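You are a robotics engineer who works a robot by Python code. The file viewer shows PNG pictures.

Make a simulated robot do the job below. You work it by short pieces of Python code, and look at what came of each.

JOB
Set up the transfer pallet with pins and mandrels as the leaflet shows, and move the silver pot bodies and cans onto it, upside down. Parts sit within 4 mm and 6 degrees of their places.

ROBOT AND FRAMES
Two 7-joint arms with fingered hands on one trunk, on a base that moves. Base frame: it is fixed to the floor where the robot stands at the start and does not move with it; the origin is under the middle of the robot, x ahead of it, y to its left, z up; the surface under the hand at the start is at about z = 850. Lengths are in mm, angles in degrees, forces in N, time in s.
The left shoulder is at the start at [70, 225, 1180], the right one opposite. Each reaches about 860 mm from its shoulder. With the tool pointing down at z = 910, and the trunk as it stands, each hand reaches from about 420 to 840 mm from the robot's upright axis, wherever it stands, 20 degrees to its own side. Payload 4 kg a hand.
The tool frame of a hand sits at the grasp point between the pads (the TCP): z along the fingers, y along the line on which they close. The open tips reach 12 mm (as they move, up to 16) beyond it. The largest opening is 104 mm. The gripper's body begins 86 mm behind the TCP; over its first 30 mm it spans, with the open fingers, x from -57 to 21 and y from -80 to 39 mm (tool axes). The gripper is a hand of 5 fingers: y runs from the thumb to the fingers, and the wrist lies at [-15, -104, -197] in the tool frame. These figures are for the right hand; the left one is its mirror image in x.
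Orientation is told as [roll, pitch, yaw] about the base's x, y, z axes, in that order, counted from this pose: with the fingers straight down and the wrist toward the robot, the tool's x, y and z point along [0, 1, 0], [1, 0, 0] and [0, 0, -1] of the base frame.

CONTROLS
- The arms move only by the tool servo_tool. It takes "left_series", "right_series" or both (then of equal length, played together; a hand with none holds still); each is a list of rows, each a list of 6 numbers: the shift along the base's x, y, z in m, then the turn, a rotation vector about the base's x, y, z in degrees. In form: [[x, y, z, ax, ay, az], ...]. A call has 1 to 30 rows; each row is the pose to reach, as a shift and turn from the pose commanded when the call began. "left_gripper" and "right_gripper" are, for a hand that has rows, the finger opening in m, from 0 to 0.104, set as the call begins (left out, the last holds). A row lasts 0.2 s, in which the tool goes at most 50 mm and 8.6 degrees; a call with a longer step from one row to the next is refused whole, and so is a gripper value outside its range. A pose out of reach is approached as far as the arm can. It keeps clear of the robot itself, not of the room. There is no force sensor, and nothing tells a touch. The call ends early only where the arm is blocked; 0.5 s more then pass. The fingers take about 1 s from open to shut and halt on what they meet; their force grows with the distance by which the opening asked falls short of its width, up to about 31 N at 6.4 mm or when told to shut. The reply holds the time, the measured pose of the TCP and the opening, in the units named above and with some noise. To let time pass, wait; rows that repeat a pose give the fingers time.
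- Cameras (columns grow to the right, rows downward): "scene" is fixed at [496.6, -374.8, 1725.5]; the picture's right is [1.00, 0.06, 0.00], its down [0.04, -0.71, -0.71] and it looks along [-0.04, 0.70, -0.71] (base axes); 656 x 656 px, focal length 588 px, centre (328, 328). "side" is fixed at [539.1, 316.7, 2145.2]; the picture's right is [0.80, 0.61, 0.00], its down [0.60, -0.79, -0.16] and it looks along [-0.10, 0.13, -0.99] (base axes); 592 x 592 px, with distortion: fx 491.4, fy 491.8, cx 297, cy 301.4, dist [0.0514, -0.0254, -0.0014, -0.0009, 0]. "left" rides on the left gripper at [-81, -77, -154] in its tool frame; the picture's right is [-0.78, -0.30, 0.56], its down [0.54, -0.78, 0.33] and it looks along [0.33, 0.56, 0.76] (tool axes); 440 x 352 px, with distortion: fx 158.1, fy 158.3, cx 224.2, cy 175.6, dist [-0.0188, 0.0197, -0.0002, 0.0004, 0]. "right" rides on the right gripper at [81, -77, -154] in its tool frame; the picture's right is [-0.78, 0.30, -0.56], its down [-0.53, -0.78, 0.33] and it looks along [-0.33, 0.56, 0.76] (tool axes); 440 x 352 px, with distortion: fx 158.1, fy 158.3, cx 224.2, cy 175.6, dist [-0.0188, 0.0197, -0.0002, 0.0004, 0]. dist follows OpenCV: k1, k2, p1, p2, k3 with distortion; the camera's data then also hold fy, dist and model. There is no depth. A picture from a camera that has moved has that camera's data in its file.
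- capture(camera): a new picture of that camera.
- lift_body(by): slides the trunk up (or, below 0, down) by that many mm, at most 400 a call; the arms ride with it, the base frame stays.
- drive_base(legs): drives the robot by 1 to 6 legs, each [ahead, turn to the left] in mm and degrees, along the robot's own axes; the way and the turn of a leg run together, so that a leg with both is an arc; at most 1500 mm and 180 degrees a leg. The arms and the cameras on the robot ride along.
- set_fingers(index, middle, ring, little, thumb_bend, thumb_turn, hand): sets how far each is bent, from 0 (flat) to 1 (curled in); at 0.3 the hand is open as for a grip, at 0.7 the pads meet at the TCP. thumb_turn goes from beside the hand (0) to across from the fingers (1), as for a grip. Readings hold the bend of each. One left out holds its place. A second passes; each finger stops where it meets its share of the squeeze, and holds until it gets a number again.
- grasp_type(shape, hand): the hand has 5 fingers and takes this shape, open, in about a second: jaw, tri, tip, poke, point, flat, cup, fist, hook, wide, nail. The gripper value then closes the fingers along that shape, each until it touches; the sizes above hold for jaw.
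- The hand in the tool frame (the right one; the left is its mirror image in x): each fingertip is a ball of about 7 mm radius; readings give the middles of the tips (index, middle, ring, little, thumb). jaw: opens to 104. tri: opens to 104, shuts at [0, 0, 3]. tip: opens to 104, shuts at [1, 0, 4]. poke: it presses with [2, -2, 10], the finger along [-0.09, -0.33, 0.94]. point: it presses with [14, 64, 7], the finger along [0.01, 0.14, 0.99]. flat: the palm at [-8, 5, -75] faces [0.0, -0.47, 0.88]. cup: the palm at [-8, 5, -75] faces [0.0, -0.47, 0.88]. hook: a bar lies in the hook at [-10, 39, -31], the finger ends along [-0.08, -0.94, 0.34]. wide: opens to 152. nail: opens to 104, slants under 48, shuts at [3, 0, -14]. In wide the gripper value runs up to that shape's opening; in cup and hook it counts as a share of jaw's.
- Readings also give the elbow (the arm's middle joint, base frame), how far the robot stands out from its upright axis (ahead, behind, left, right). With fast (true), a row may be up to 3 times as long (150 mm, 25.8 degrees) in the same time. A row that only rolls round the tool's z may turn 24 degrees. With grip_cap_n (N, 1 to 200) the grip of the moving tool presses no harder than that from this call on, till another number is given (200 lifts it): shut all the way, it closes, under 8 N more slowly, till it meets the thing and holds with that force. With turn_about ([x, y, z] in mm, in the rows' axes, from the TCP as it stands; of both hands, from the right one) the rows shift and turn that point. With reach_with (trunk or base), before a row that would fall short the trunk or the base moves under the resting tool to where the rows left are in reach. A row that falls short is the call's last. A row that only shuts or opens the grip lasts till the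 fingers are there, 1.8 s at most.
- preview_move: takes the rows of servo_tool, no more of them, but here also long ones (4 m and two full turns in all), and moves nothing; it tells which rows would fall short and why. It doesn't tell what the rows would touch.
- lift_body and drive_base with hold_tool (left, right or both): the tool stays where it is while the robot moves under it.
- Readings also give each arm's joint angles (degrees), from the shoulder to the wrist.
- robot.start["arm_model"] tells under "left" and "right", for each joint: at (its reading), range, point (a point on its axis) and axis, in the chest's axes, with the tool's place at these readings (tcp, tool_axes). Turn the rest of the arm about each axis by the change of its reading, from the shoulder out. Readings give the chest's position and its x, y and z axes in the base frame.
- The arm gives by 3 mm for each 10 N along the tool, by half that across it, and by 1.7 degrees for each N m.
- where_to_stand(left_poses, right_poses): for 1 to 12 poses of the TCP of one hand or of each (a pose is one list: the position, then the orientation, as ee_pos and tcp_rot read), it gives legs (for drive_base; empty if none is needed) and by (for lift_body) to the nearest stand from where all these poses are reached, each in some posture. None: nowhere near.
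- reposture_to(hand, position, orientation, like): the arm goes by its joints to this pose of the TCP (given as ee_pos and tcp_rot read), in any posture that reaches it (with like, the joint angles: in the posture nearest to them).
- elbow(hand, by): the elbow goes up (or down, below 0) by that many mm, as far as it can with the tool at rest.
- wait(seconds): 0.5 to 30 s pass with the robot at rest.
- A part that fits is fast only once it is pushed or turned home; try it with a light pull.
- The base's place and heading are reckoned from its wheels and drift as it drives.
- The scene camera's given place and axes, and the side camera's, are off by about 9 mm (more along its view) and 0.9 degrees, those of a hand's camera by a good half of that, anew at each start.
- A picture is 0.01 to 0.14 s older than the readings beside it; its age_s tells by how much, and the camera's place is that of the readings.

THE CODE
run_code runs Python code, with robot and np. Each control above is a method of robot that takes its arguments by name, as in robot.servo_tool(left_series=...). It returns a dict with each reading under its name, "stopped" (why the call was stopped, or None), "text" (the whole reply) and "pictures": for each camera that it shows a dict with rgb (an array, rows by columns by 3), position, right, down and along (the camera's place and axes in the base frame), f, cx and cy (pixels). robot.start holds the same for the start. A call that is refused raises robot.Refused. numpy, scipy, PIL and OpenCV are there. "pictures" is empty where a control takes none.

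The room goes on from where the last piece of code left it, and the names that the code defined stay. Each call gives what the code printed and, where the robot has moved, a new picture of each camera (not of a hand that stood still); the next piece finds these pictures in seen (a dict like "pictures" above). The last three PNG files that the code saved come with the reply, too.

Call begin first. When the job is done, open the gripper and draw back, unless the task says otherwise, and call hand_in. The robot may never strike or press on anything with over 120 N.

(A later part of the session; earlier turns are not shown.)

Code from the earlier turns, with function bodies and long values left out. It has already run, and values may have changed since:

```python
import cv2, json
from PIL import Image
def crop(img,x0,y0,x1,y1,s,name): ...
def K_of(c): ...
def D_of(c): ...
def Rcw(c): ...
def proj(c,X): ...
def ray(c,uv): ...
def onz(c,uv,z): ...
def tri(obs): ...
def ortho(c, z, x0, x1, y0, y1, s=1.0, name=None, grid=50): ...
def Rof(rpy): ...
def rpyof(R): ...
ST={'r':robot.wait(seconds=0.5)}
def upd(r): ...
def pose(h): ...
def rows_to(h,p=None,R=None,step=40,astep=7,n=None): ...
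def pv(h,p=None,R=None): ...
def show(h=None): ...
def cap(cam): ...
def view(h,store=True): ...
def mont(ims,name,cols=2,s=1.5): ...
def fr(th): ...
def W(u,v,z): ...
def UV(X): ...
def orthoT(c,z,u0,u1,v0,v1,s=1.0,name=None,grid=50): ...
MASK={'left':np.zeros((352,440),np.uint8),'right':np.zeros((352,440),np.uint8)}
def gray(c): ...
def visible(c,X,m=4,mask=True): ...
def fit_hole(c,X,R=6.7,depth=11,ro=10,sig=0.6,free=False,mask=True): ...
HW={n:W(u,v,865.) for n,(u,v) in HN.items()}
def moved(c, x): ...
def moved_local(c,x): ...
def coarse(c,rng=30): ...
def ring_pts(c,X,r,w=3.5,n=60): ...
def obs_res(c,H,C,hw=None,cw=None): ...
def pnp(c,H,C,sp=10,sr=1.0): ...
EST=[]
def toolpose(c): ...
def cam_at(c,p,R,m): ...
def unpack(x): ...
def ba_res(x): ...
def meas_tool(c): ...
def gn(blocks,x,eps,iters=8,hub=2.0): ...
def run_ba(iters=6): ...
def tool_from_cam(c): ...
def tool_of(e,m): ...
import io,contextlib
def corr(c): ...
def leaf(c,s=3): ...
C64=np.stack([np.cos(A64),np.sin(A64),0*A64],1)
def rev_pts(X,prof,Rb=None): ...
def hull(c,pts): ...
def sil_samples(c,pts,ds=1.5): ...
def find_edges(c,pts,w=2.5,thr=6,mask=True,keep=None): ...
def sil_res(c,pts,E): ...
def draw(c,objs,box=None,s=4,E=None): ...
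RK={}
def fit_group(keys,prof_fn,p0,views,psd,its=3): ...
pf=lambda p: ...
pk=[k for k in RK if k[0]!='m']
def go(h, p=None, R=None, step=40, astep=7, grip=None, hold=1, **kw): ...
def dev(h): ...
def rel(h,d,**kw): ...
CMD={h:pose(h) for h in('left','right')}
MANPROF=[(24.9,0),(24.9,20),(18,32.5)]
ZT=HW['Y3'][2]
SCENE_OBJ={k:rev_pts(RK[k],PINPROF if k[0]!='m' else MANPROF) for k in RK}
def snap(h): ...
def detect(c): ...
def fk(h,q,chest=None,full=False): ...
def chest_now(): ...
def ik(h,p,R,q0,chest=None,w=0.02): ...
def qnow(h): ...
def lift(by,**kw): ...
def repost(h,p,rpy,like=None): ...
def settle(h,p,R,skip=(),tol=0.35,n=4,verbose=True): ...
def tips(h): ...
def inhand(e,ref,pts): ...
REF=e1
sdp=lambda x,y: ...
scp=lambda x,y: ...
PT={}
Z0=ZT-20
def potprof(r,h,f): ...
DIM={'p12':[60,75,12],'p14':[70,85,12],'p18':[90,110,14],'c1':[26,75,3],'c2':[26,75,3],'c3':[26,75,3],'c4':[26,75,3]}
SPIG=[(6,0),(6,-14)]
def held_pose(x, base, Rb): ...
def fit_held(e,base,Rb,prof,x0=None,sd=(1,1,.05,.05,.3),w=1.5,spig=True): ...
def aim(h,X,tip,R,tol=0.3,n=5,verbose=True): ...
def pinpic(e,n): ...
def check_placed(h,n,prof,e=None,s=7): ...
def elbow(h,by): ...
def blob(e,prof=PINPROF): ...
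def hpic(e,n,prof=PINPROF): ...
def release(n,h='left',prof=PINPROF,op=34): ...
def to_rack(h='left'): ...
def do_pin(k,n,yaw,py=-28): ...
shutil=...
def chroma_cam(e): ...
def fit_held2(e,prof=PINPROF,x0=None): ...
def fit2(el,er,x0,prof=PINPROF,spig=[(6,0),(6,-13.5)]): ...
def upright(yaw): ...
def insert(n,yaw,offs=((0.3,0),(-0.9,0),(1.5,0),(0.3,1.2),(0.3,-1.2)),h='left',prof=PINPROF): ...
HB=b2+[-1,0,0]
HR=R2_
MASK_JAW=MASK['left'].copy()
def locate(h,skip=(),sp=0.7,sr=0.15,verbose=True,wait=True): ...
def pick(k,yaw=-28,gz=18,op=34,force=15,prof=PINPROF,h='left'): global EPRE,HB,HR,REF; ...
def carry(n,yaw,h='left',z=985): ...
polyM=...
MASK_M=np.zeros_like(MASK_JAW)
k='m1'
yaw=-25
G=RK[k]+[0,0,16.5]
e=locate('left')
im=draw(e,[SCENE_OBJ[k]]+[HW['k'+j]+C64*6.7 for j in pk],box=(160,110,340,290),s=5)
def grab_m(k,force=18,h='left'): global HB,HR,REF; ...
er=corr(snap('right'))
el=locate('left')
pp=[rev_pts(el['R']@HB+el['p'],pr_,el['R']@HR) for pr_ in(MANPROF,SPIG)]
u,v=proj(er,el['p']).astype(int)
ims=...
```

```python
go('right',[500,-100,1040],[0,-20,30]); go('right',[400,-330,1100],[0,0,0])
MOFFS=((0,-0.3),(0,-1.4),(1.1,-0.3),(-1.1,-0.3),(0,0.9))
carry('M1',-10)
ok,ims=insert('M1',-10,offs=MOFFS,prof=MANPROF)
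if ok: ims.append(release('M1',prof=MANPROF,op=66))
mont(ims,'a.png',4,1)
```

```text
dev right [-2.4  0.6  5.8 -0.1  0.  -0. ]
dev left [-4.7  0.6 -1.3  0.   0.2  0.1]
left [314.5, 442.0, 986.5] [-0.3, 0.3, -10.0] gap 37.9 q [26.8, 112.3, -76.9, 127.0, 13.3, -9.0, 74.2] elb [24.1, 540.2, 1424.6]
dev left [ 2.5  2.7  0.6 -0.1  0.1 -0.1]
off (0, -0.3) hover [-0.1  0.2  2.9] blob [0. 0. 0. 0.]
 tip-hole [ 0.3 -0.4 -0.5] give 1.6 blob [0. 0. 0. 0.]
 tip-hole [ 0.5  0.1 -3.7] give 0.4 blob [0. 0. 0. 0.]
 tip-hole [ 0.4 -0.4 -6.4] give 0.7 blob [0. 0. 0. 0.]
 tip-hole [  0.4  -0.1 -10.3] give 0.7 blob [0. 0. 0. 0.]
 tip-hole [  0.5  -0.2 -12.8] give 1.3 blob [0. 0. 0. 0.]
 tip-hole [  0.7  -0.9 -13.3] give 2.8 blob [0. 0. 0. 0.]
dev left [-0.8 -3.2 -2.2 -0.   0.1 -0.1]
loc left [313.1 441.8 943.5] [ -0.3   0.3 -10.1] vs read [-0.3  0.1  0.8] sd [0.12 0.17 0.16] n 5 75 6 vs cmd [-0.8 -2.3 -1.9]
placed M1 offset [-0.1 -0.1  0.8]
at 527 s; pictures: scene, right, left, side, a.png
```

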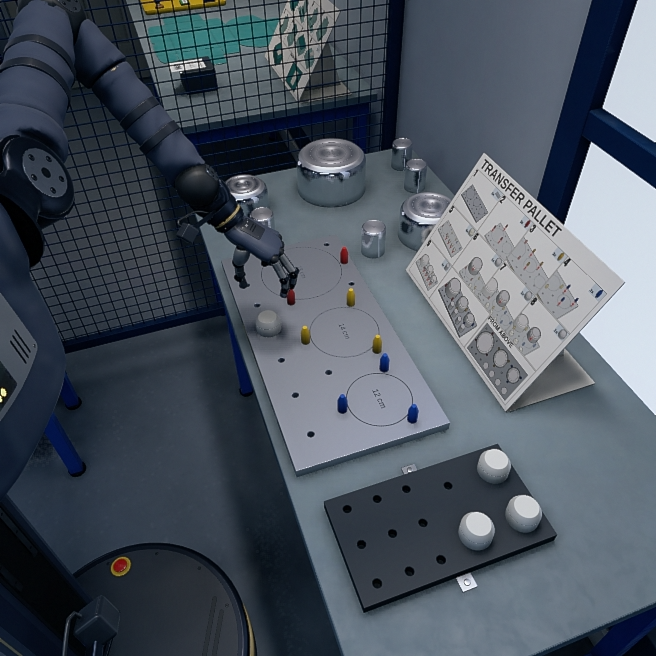

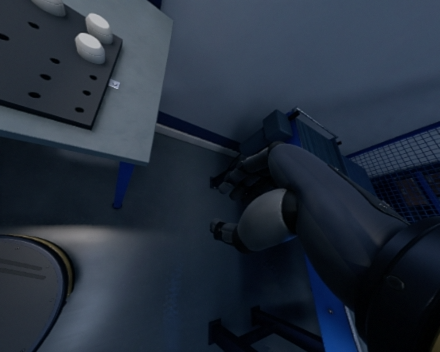

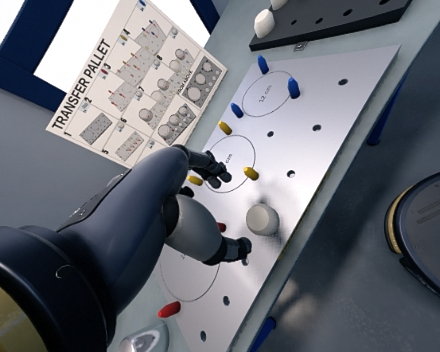

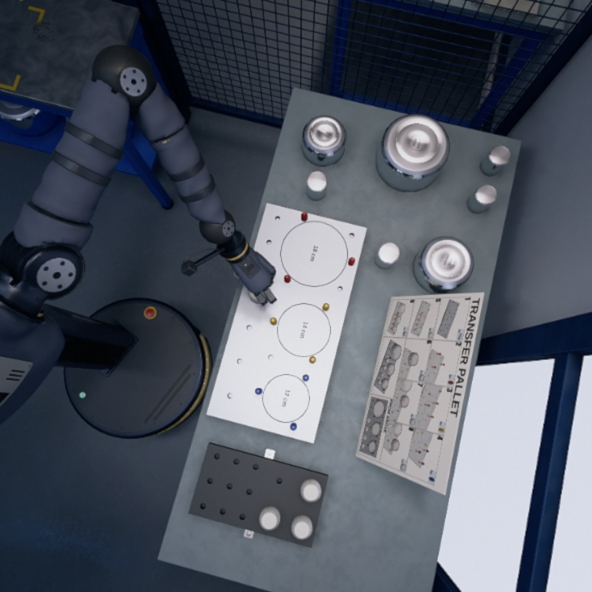

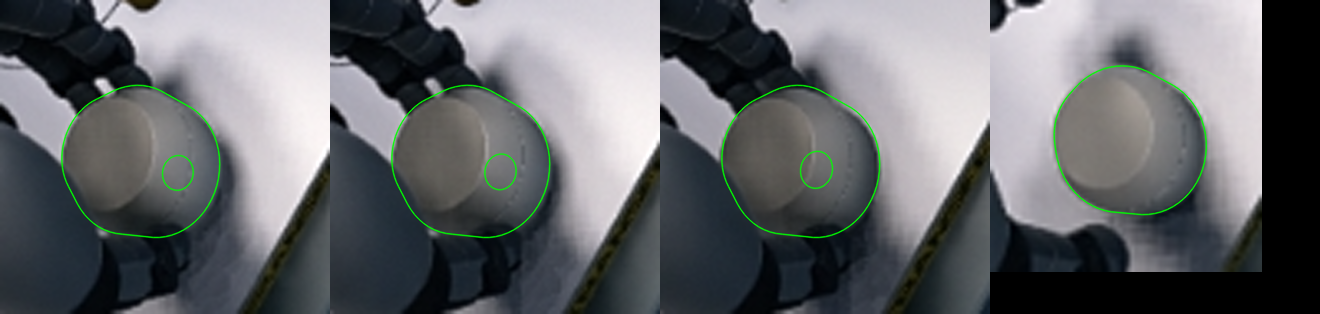

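```python
def to_rack(h='left'):
    rel(h,[0,0,max(0,1030-CMD[h][0][2])])
    go(h,[500,300,1040],[0,0,-20]); q=qnow(h); print(q)
    if q[1]>80:
        qq,_,_=ik(h,CMD[h][0],[0,0,-20],np.array([20,54,-20,114,50,-66,11.])); repost(h,CMD[h][0],[0,0,-20],qq)
    z=ST['r'][h+'_elbow'][2]-ST['r']['chest position'][2]
    if abs(z+150)>25: elbow(h,-150-z)
def pick_m(k,yaw=-25):
    G=RK[k]+[0,0,16.5]
    t=pv('left',G,[0,0,yaw]); 
    if not t.startswith('every'): print(t[:400]); return None
    go('left',G+[0,0,100],[0,0,yaw],grip=66); go('left',G+[0,0,38],step=20)
    e=aim('left',G+[0,0,38],np.zeros(3),[0,0,yaw],tol=0.8,n=3,verbose=False)
    rel('left',[0,0,-38],step=10)
    e=aim('left',G,np.zeros(3),[0,0,yaw],tol=0.6,n=4); show('left')
    return grab_m(k)
def place_m(n,yaw,ims):
    carry(n,yaw); ok,im2=insert(n,yaw,offs=MOFFS,prof=MANPROF)
    if ok: im2.append(release(n,prof=MANPROF,op=66))
    mont([cv2.resize(i,None,fx=.75,fy=.75) for i in ims]+im2,'a.png',4,1); return ok
to_rack()
for k in('m2','m3','m4'): print(k,pv('left',RK[k]+[0,0,16.5],[0,0,-25])[:250])
ims=pick_m('m3')
if ims: print(place_m('M2',-20,ims))
```

```text
[-45.7 127.3  12.5 117.1  45.7 -16.7  71.1]
dev [ 1.  -1.  -1.3  0.   0.1 -0. ]
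m2 every row is in reach
left fingertips at the last pose, as now bent (base frame): [[748.0, 116.0, 885.0], [755.0, 130.0, 885.0], [719.0, 166.0, 945.0], [723.0, 176.0, 951.0], [678.0, 157.0, 886.0]]
m3 every row is in reach
left fingertips at the last pose, as now bent (base frame): [[708.0, 5.0, 885.0], [714.0, 20.0, 885.0], [679.0, 55.0, 945.0], [683.0, 65.0, 951.0], [638.0, 47.0, 886.0]]
m4 left hand would fall short: row 4 (row 4: the arm is stretched; short by 4.0 mm and 0.0 degrees; the last pose is in reach with the trunk moved by -50.0 mm; with reach_with the robot looks for a place from which the rows are in reach)
left fingertips
 aim err [-0.28  1.01  0.11] rot [-0.2  0.   0.5] vs cmd [ 0.2 -0.8 -0.2]
 aim err [-0.02 -0.02 -0.11] rot [-0.3  0.1  0.5] vs cmd [ 0.2 -0.8 -0.3]
left [675.8, 28.7, 886.9] [0.2, -0.1, -25.2] gap 67.1 q [47.4, 6.2, -48.6, 54.9, 30.5, -51.4, 10.4] elb [320.3, 247.5, 1109.9]
gap 39.0 [[-9.2, 27.3, 3.9], [8.2, 26.4, 3.3], [24.6, -5.2, -64.8], [37.4, -6.5, -70.5], [-0.2, -30.0, 3.4]]
loc left [675.9  28.4 887.9] [  0.2  -0.  -25.4] vs read [0.2 0.2 0.7] sd [0.1  0.17 0.33] n 3 0 0 vs cmd [ 0.4 -0.8  0. ]
base in tool [-0.1  -0.16 16.74]
gap 39.3 [[-7.9, 26.9, 4.1], [8.2, 25.9, 3.4], [24.6, -5.2, -64.8], [37.4, -6.5, -70.5], [-0.2, -30.0, 3.4]]
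loc left [676.7  30.2 959.7] [  0.2   0.  -25.2] vs read [-0.1  1.1 -0.1] sd [0.23 0.27 0.34] n 6 0 1 vs cmd [ 1.2  0.9 -0.2]
left [347.9, 361.2, 981.8] [0.1, 0.2, -20.1] gap 38.7 q [0.7, 105.9, -46.5, 131.6, 17.5, -17.6, 69.1] elb [82.4, 547.0, 1399.3]
off (0, -0.3) hover [-0.8  0.3  2.6] blob [0. 0. 0. 0.]
 tip-hole [ 0.4  0.1 -1.6] give 0.8 blob [0. 0. 0. 0.]
 tip-hole [ 0.5 -0.1 -3.8] give 0.6 blob [0. 0. 0. 0.]
 tip-hole [ 0.9 -0.1 -6.8] give 0.5 blob [0. 0. 0. 0.]
 tip-hole [  0.9   0.1 -11. ] give 0.4 blob [0. 0. 0. 0.]
 tip-hole [  0.5  -0.7 -13.3] give 1.1 blob [0. 0. 0. 0.]
 tip-hole [  0.9  -0.6 -14.3] give 2.1 blob [0. 0. 0. 0.]
loc left [346.7 360.5 945.9] [  0.1   0.1 -20.2] vs read [-0.6  0.2  1. ] sd [0.1  0.16 0.15] n 10 55 6 vs cmd [-1.2 -1.1 -0.2]
placed M2 offset [ 0.4  0.2 -0. ]
True
at 571 s; pictures: scene, left, side, a.png
```

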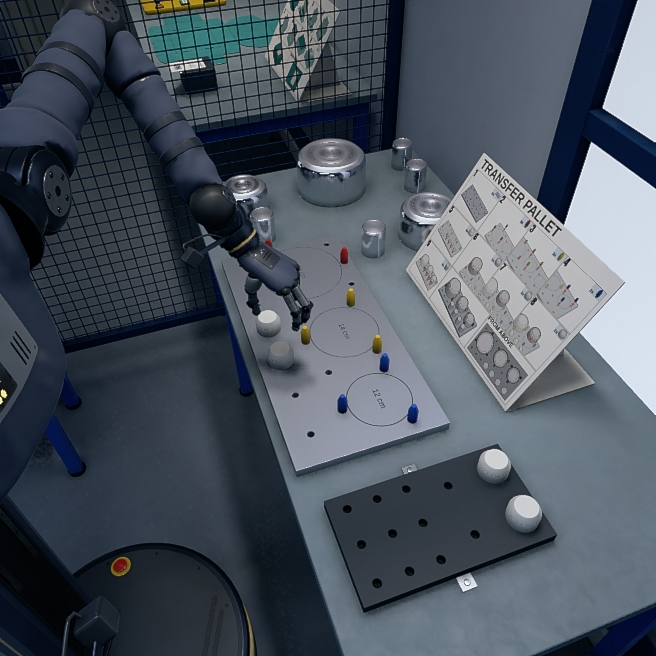

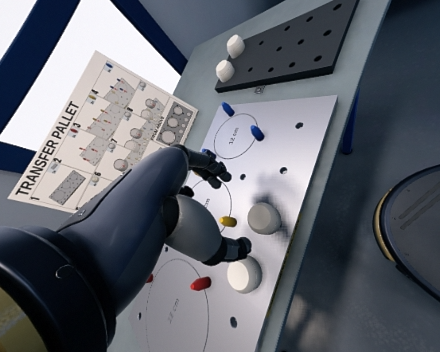

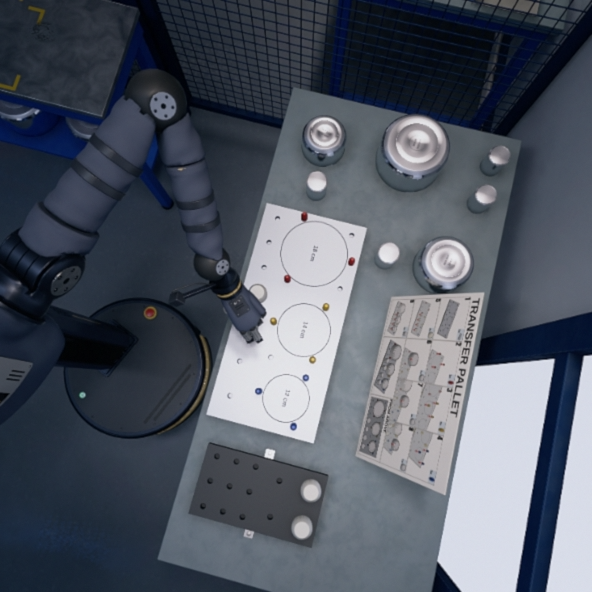

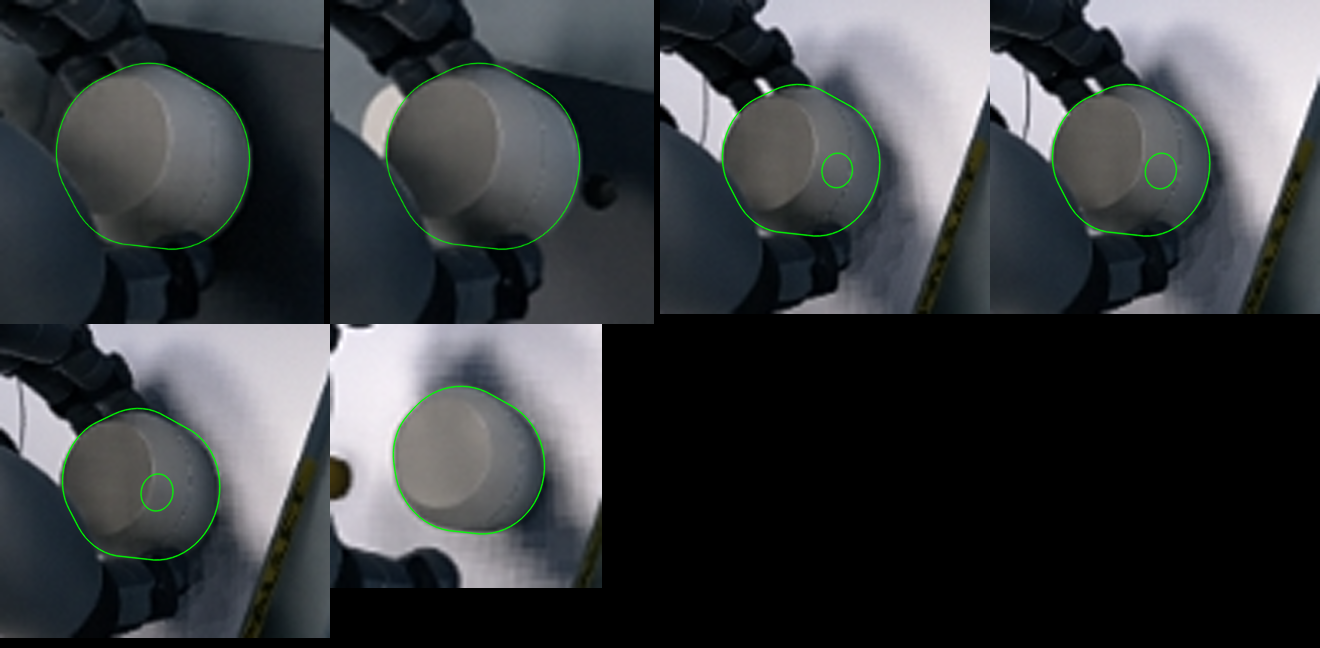

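```python
to_rack()
ims=pick_m('m2')
ok=bool(ims) and place_m('M3',-20,ims)
if ok:
    shutil.copy('a.png','b.png')
    to_rack(); rel('left',[0,0,70]); lift(-90); show()
    ims=pick_m('m4',-28)
    if ims:
        go('left',[520,220,1000]); lift(60)
        print(place_m('M4',-25,ims))
```

```text
[-47.1 128.2  13.1 116.6  43.6 -16.7  73.2]
dev [ 0.9  0.5  0.7  0.2  0.2 -0. ]
 aim err [ 0.03 -1.57 -0.06] rot [ 0.  -0.   0.1] vs cmd [ 1.3 -1.4 -1.2]
 aim err [-0.18  0.54 -0.01] rot [ 0. -0.  0.] vs cmd [ 1.1 -0.9 -1.2]
left [715.9, 139.6, 888.7] [-0.1, -0.1, -25.0] gap 66.6 q [50.8, 12.1, -42.1, 44.4, 44.0, -47.5, -9.3] elb [330.9, 282.5, 1132.8]
gap 39.9 [[-8.8, 27.7, 3.9], [9.1, 27.2, 3.4], [24.8, -4.4, -65.6], [37.1, -5.5, -70.1], [1.0, -28.6, 2.6]]
loc left [716.5 139.2 887.2] [ -0.    0.  -25.2] vs read [ 0.7 -0.4 -0.9] sd [0.19 0.11 0.31] n 2 0 1 vs cmd [ 1.6 -1.1 -1.7]
base in tool [-0.38 -0.19 16.06]
gap 39.9 [[-8.0, 26.7, 3.5], [9.1, 27.2, 3.4], [24.8, -4.4, -65.6], [37.1, -5.5, -70.1], [1.0, -28.6, 2.6]]
loc left [716.2 139.1 959.6] [ -0.1   0.1 -25.1] vs read [-0.5  0.4 -0.3] sd [0.29 0.23 0.32] n 5 0 1 vs cmd [ 1.2 -1.2 -1.3]
left [382.4, 276.8, 987.8] [0.1, 0.0, -19.9] gap 39.6 q [-9.8, 76.6, -18.0, 135.3, 38.1, -49.6, 38.8] elb [75.8, 543.2, 1242.1]
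off (0, -0.3) hover [-0.7  0.3  2.7] blob [0. 0. 0. 0.]
 tip-hole [ 0.2  0.2 -2.3] give -0.0 blob [0. 0. 0. 0.]
 tip-hole [ 0.4  0.4 -4.5] give -0.2 blob [0. 0. 0. 0.]
 tip-hole [ 0.4  0.5 -8.5] give -1.2 blob [0. 0. 0. 0.]
 tip-hole [  0.7   0.8 -12.2] give -0.9 blob [0. 0. 0. 0.]
 tip-hole [  0.9   0.4 -13. ] give 1.4 blob [0. 0. 0. 0.]
dev left [ 1.  -0.7  4.5  0.1 -0.3  0. ]
 tip-hole [  0.7   0.3 -13. ] give 3.3 blob [0. 0. 0. 0.]
dev left [ 1.  -0.7  3.5  0.1 -0.3  0. ]
loc left [381.9 277.2 946. ] [  0.1  -0.  -19.9] vs read [ 0.  -0.7 -0.6] sd [0.11 0.18 0.17] n 13 30 4 vs cmd [-0.5 -2.   1.2]
placed M3 offset [ 0.7  0.5 -0.5]
dev left [ 0.5 -4.7  0.9  0.2  0.   0.1]
[ 21.6  61.7 -24.1 116.7  56.2 -66.   16.8]
left [498.7, 300.4, 1021.6] [0.0, 0.0, -19.9] gap 66.2 q [30.7, 62.9, -21.7, 119.1, 63.1, -75.7, 17.9] elb [165.8, 513.4, 1114.6]
right [398.1, -327.5, 1010.6] [-0.2, -0.2, 0.2] gap 30.1 q [28.4, 95.9, -38.7, 140.6, -126.7, 57.1, -120.1] elb [73.1, -555.2, 1264.9]
 aim err [0.59 0.16 0.47] rot [-0.2 -0.1  0.4] vs cmd [ 1.  -0.3 -0.5]
 aim err [-0.34 -0.05  0.2 ] rot [-0.1 -0.1  0.4] vs cmd [ 0.7 -0.3 -0.3]
left [749.4, 60.0, 888.8] [0.0, 0.1, -28.2] gap 66.6 q [63.3, 2.4, -44.4, 35.3, 44.6, -53.1, -8.1] elb [369.3, 224.4, 1100.9]
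gap 40.0 [[-9.0, 27.5, 3.9], [9.2, 26.6, 4.5], [25.2, -5.2, -66.1], [37.2, -5.5, -69.4], [-0.6, -29.9, 2.6]]
loc left [749.5  59.4 888.5] [ -0.    0.1 -28.3] vs read [0.4 0.  0.2] sd [0.32 0.42 0.59] n 1 0 0 vs cmd [ 1.3 -0.4  0.3]
base in tool [-0.05 -0.2  17.33]
gap 39.5 [[-9.0, 27.5, 3.9], [9.2, 26.6, 4.5], [25.1, -4.7, -66.5], [37.2, -5.5, -69.4], [1.4, -30.7, 2.4]]
loc left [749.9  58.7 959.8] [ -0.1   0.2 -28.3] vs read [0.4 0.4 1.6] sd [0.25 0.29 0.43] n 5 0 0 vs cmd [ 1.7 -1.  -0.4]
dev left [-0.1 -1.6 -5.1  0.   0.  -0.2]
dev left [-2.6 -2.6  0.8  0.   0.3  0.1]
left [413.6, 192.0, 985.8] [-0.1, 0.4, -24.9] gap 39.8 q [17.7, 55.9, -33.5, 135.1, 39.6, -72.9, 31.7] elb [147.6, 492.9, 1115.7]
off (0, -0.3) hover [-0.2 -0.2  2.3] blob [0. 0. 0. 0.]
 tip-hole [ 1.5 -0.3 -0.5] give 2.2 blob [0. 0. 0. 0.]
 tip-hole [ 0.3 -0.7 -4.1] give 0.6 blob [0. 0. 0. 0.]
 tip-hole [ 0.8 -0.7 -6.1] give 1.7 blob [0. 0. 0. 0.]
 tip-hole [  1.1  -0.5 -10.5] give 1.3 blob [0. 0. 0. 0.]
 tip-hole [  0.9   0.1 -13.2] give 1.5 blob [0. 0. 0. 0.]
 tip-hole [  0.6  -0.7 -14.3] give 2.5 blob [0. 0. 0. 0.]
loc left [417.5 193.7 948.3] [  0.4  -0.3 -25. ] vs read [-0.7 -0.9 -0.2] sd [0.14 0.23 0.19] n 14 23 1 vs cmd [-0.3 -2.   1.2]
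placed M4 offset [0.3 0.2 0.1]
True
at 659 s; pictures: scene, right, left, side, b.png, a.png
```

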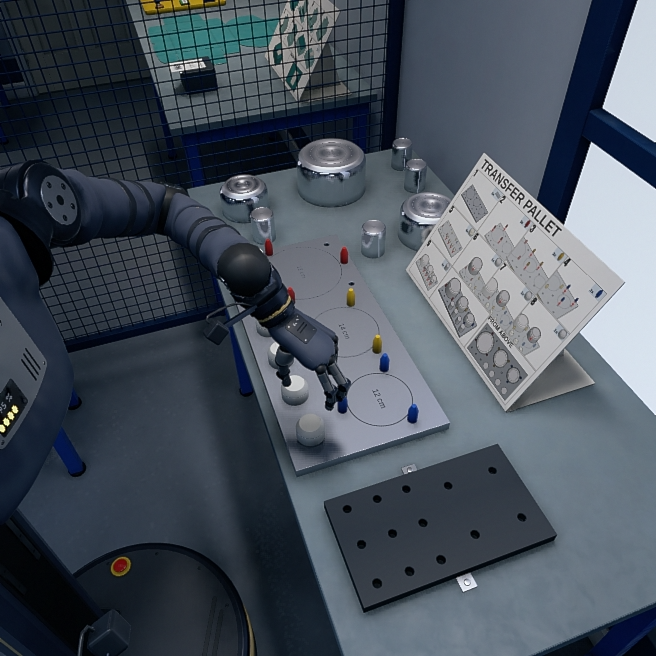

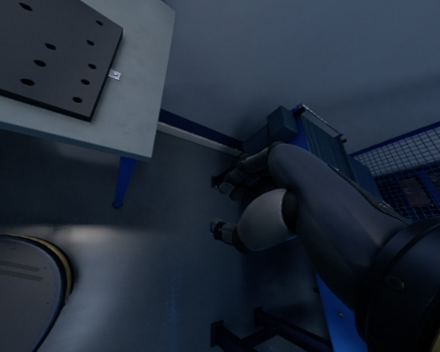

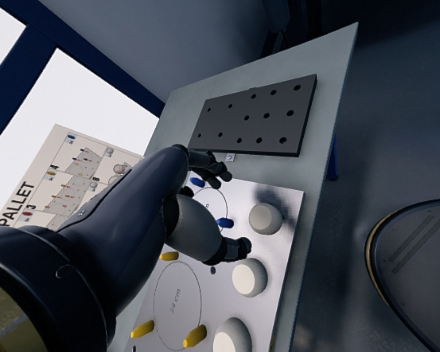

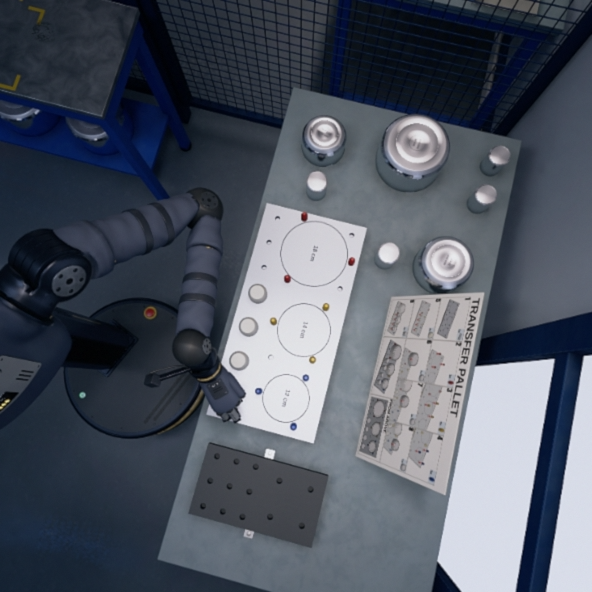

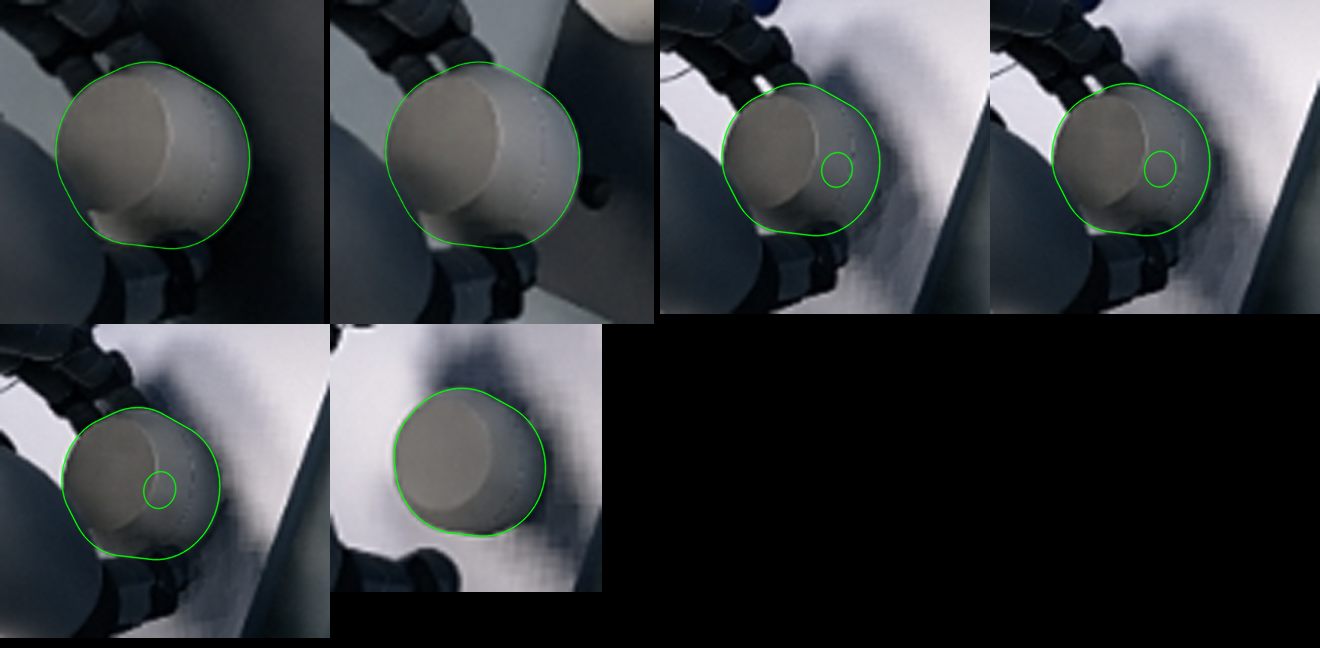

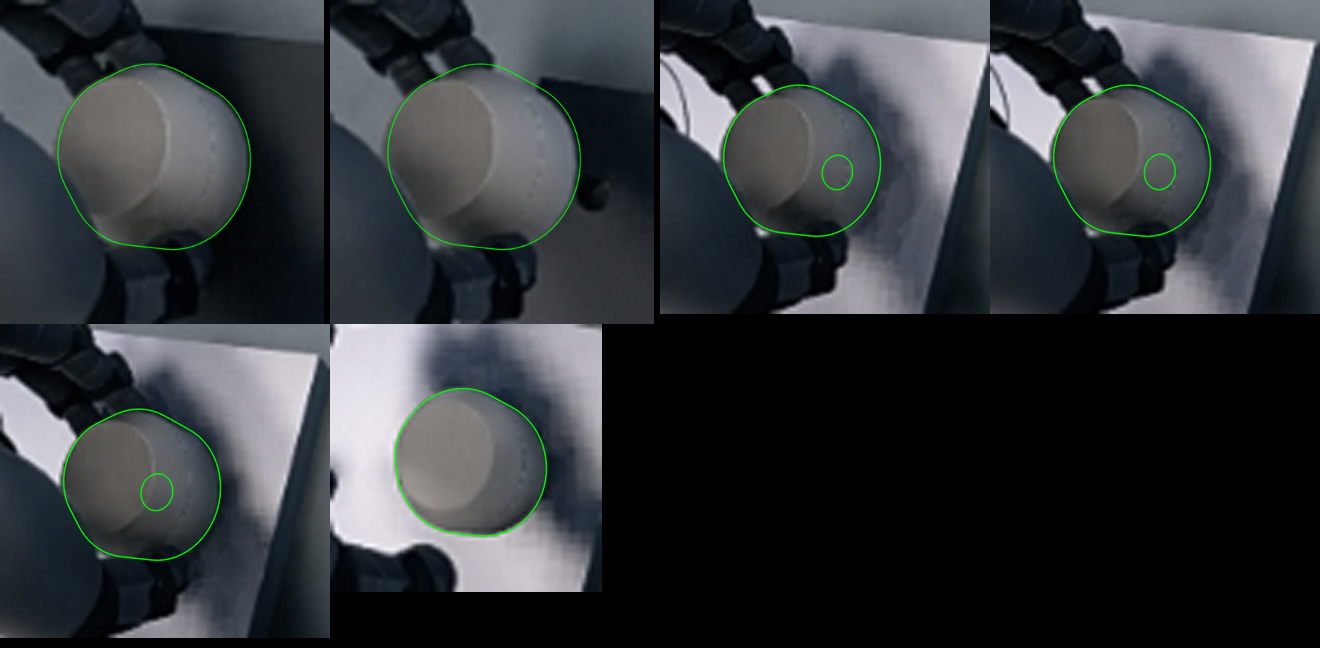

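```python
rel('left',[0,0,80]); upd(robot.grasp_type(shape='jaw',hand='left')); MASK['left']=MASK_JAW
go('left',[450,500,1100],[0,0,20],grip=104); show('left')
SV=[]
for p,R in [([330,800,1100],[0,0,70]),([450,800,1080],[0,0,50]),([200,850,1120],[0,0,100])]:
    t=pv('left',p,R); print(t[:150])
    if t.startswith('every'):
        go('left',p,R); show('left'); SV.append(locate('left'))
mont([c['rgb'] for c in SV],'a.png',2,1.5)
```

```text
dev left [ 1.  -1.   4.9 -0.2 -0.3  0.1]
left [451.0, 499.0, 1104.9] [-0.3, -0.2, 20.1] gap 97.1 q [14.4, 110.6, -28.9, 115.7, 71.7, -42.4, 54.1] elb [61.0, 535.1, 1406.2]
every row is in reach
left fingertips at the last pose, as now bent (base frame): [[354.0, 854.0, 1092.0], [338.0, 860.0, 1091.0], [324.0, 866.0, 1094
left [328.8, 799.1, 1099.3] [0.2, 0.0, 70.2] gap 97.1 q [18.5, 112.9, -51.1, 77.2, 86.8, -41.7, 57.6] elb [46.2, 536.9, 1407.8]
loc left [ 328.6  799.6 1100.9] [ 0.4 -0.1 70. ] vs read [-0.5  0.5  0.6] sd [0.51 0.45 0.48] n 1 24 2 vs cmd [-1.4 -0.4  0.9]
every row is in reach
left fingertips at the last pose, as now bent (base frame): [[493.0, 841.0, 1078.0], [480.0, 852.0, 1077.0], [469.0, 863.0, 1080
dev left [-0.2 -0.1  4.4 -0.1  0.1  0. ]
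left [449.8, 799.9, 1084.4] [0.0, 0.1, 50.0] gap 97.1 q [30.7, 77.8, -12.4, 54.0, 59.0, -63.4, 18.8] elb [122.6, 546.1, 1241.5]
loc left [ 450.4  800.2 1084.4] [ 0.  -0.  49.8] vs read [-0.   0.3  0.2] sd [0.45 0.45 0.59] n 1 23 1 vs cmd [0.4 0.2 4.4]
every row is in reach
left fingertips at the last pose, as now bent (base frame): [[195.0, 909.0, 1114.0], [178.0, 906.0, 1113.0], [162.0, 904.0, 1116
left [202.1, 850.1, 1122.1] [-0.2, 0.0, 100.0] gap 97.1 q [19.9, 119.6, -64.9, 73.4, 93.1, -46.3, 75.0] elb [27.4, 520.4, 1441.7]
loc left [ 199.9  850.8 1122.4] [  0.2  -0.  100. ] vs read [-1.2  0.2  0.1] sd [0.65 0.54 0.68] n 0 3 1 vs cmd [-0.1  0.8  2.4]
at 672 s; pictures: scene, left, side, a.png
```

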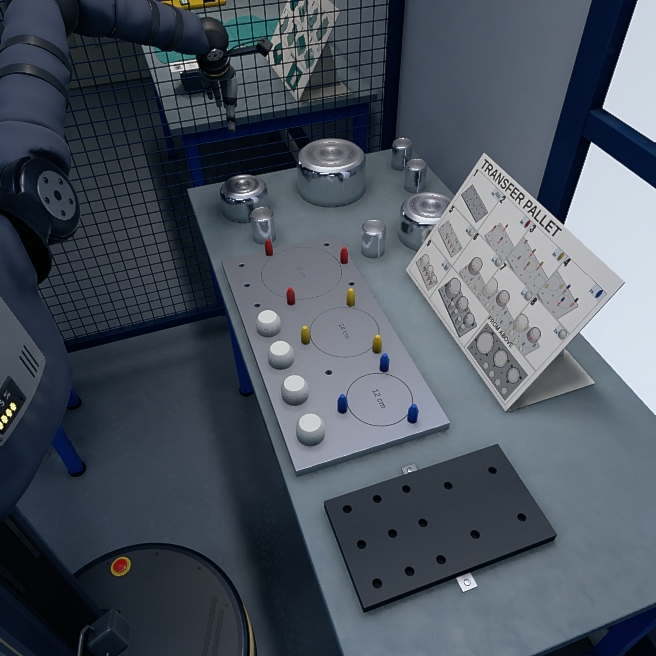

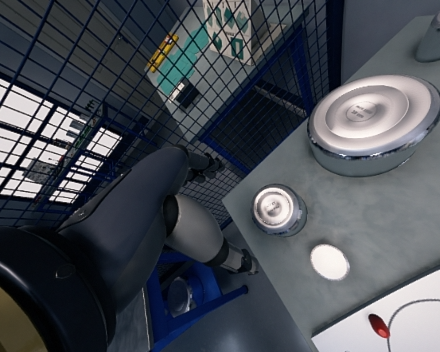

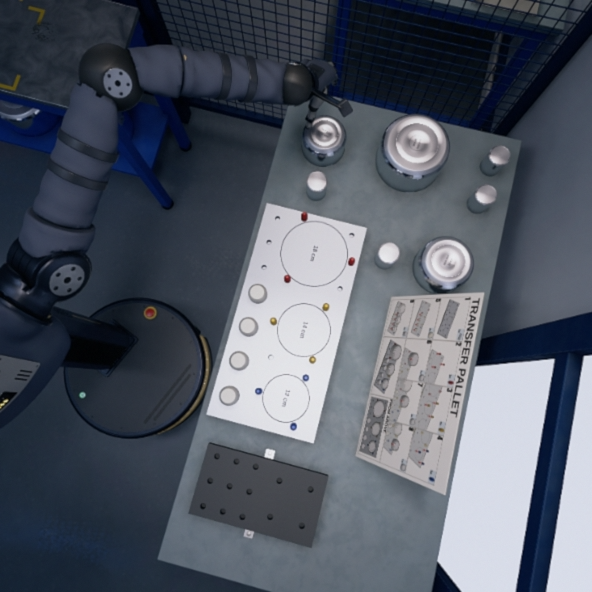

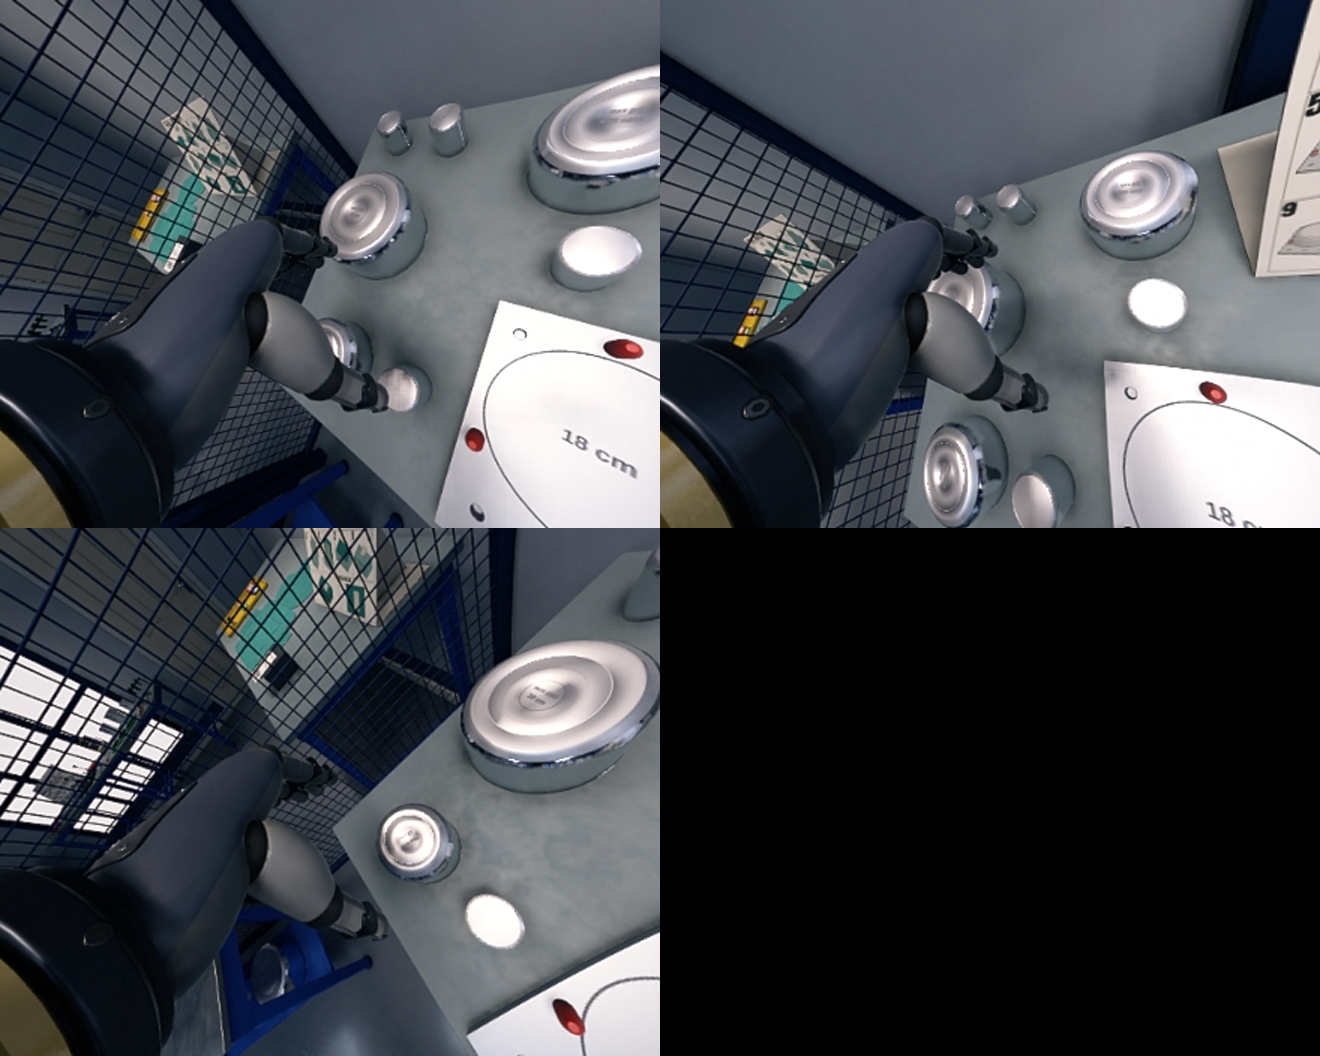

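```python
SDn=corr(dict(cap('side'),cam='side')); SCn=corr(dict(cap('scene'),cam='scene'))
g=lambda im: (255*(im/255.)**0.6).astype(np.uint8)
a=g(orthoT(EST[19],0,-500,1600,-900,1300,0.45,grid=200)); b=g(orthoT(SDn,850,-500,1100,-500,1150,0.6,grid=100))
Image.fromarray(a).save('a.png'); Image.fromarray(b).save('b.png')
crop(g(EST[19]['rgb']),0,0,330,300,3.5,'c.png')
print('fence foot scene',UV(onz(SCn,np.array([[100,345],[220,320]]),0)).round())
print('fence foot side',UV(onz(SDn,np.array([[190,105],[280,128]]),0)).round())
```

```text
fence foot scene [[1288.  -52.   -0.]
 [1261.  432.    0.]]
fence foot side [[1210. -202.    0.]
 [1208.  236.    0.]]
at 675 s; pictures: a.png, b.png, c.png
```

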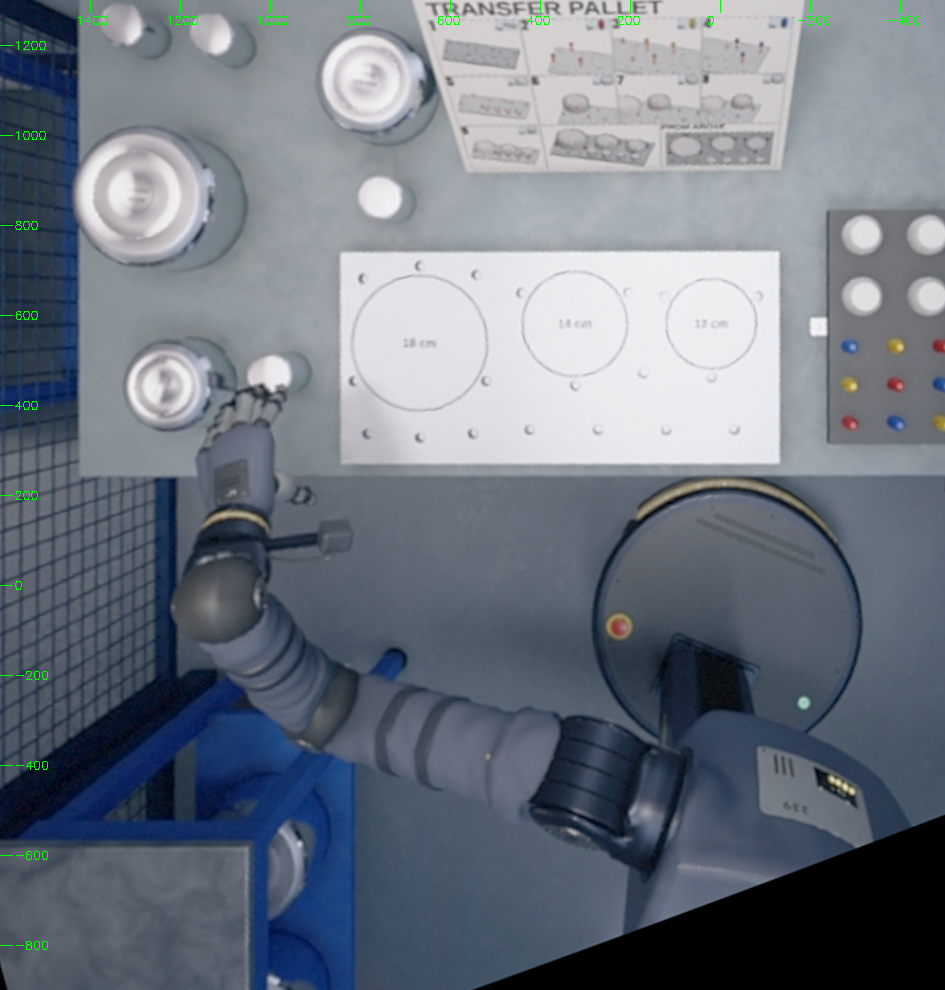

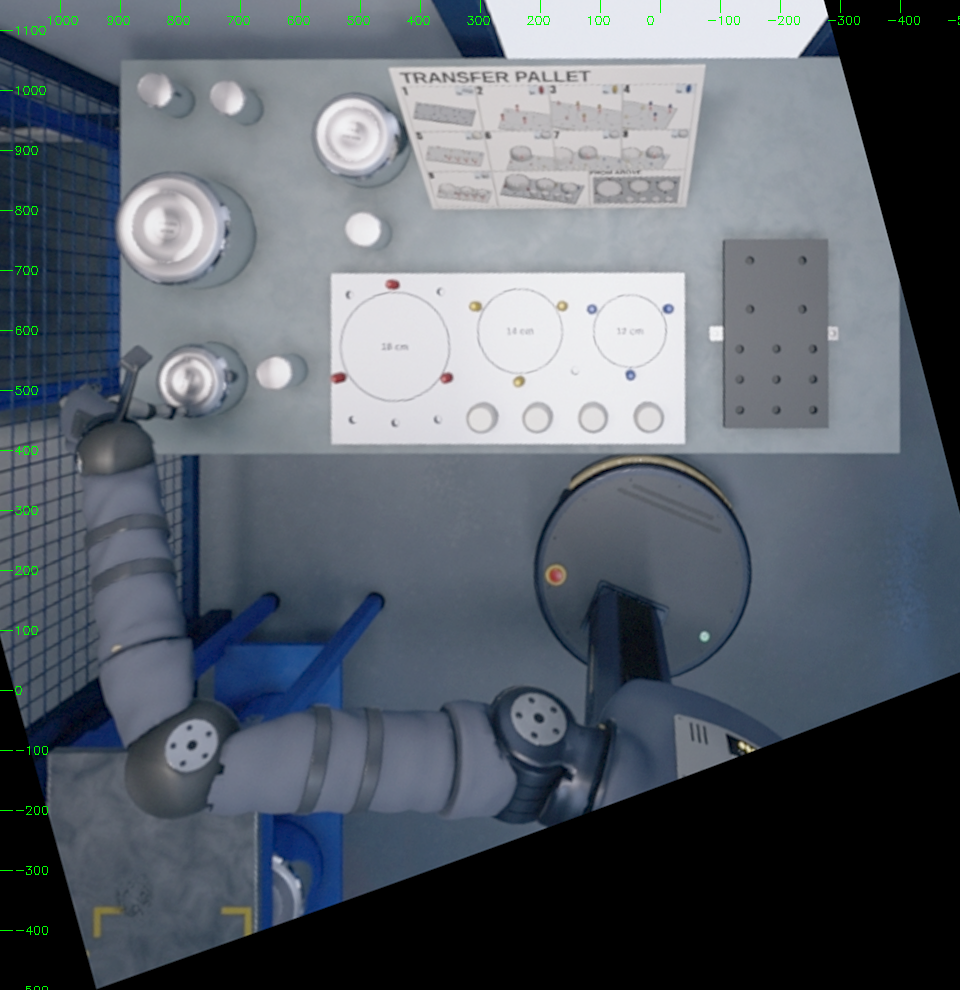

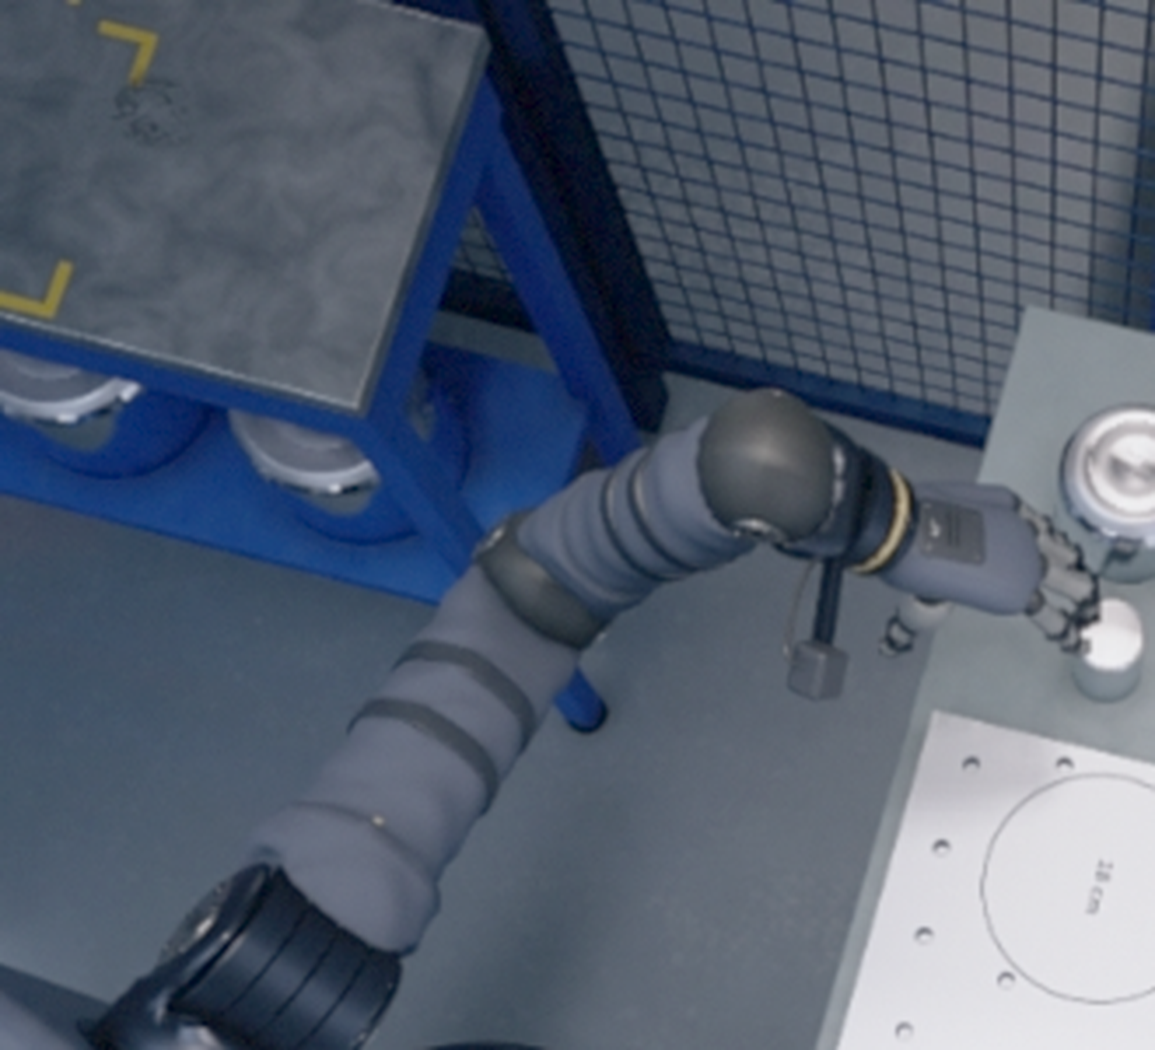

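```python
def draw(c,objs,box=None,s=4,E=None,col=(0,255,0)):
    if box is None:
        uv=np.concatenate([proj(c,o) for o in objs]); lo=np.maximum(uv.min(0)-15,0).astype(int); hi=np.minimum(uv.max(0)+15,c['rgb'].shape[1::-1]).astype(int); box=(*lo,*hi)
    x0,y0,x1,y1=box; im=cv2.resize(c['rgb'][y0:y1,x0:x1],None,fx=s,fy=s,interpolation=cv2.INTER_CUBIC)
    for o in objs:
        if (proj(c,o)<-5000).any(): continue
        V,_=hull(c,o); cv2.polylines(im,[(((V-[x0,y0]+.5)*s-.5)*16).astype(np.int32)],True,col,1,cv2.LINE_AA,4)
    if E is not None:
        for p in E: cv2.circle(im,tuple(((p-[x0,y0]+.5)*s-.5).round().astype(int).tolist()),1,(255,0,255),-1)
    return im
POS={k:np.r_[PT[k][:2],Z0] for k in PT}
DIM.update(p12=[59,74,16],p14=[69,85,19],p18=[89,110,24])
def fit_rev(k,views,free=(1,1,1),z=None,its=3):
    p0=np.r_[POS[k][:2],DIM[k]]; x=p0.copy(); z=POS[k][2] if z is None else z
    obj=lambda x: rev_pts(np.r_[x[:2],z],potprof(*x[2:]))
    sd0=np.r_[10,10,np.where(free,[3,3,6],0.02)]
    for it in range(its):
        Es=[(c,find_edges(c,obj(x),w=2.0 if it==0 else 1.5,thr=8)) for c in views if visible(c,obj(x)[::8],3).mean()>0.6 and (proj(c,obj(x))>-5000).all()]
        Es=[(c,E) for c,E in Es if len(E)>10]
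        f=lambda x:np.concatenate([(x-p0)/sd0]+[sil_res(c,obj(x),E)/0.4 for c,E in Es])
        with contextlib.redirect_stdout(io.StringIO()): x,sd=gn([(f,list(range(5)))],x,np.full(5,1e-2),5,hub=0.8)
    print(k,x.round(1),UV(np.r_[x[:2],0])[:2].round(1),'sd',sd.round(2),len(Es)); return x
vs=SV+[SCn,SDn,EST[2],EST[11],EST[9],EST[10]]
for k in POS:
    x=fit_rev(k,vs); POS[k][:2]=x[:2]; DIM[k]=list(x[2:])
objs=[rev_pts(POS[k],potprof(*DIM[k])) for k in POS]
Image.fromarray(draw(SCn,objs,s=4)).save('a.png'); Image.fromarray(draw(SV[0],objs,box=(180,20,440,300),s=4)).save('b.png'); Image.fromarray(draw(SV[2],objs,box=(220,20,440,300),s=4)).save('c.png')
```

```text
p12 [195.3 887.9  59.8  69.8  13.5] [745.5 520.2] sd [0.1  0.14 0.1  0.68 1.29] 6
p18 [409.4 994.8  90.2 112.6  37.1] [762.4 758.9] sd [0.09 0.17 0.13 0.64 1.17] 4
p14 [651.3 795.3  69.9  82.1  19.7] [485.6 906.1] sd [0.11 0.1  0.1  0.64 1.2 ] 6
c1 [258.2 771.3  27.6  79.2  17.5] [613.8 533.7] sd [0.07 0.07 0.06 0.81 1.29] 8
c2 [521.1 727.6  27.2  70.5   1.4] [472.8 759.9] sd [0.09 0.07 0.08 0.88 1.34] 6
c3 [ 631.1 1005.5   27.5   71.5    5.2] [687.4 967.9] sd [0.12 0.2  0.11 0.75 1.47] 6
c4 [ 598.8 1115.6   27.4   70.3    3.2] [801.5 980.1] sd [0.13 0.26 0.12 0.7  1.51] 6
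at 675 s; pictures: a.png, b.png, c.png
```

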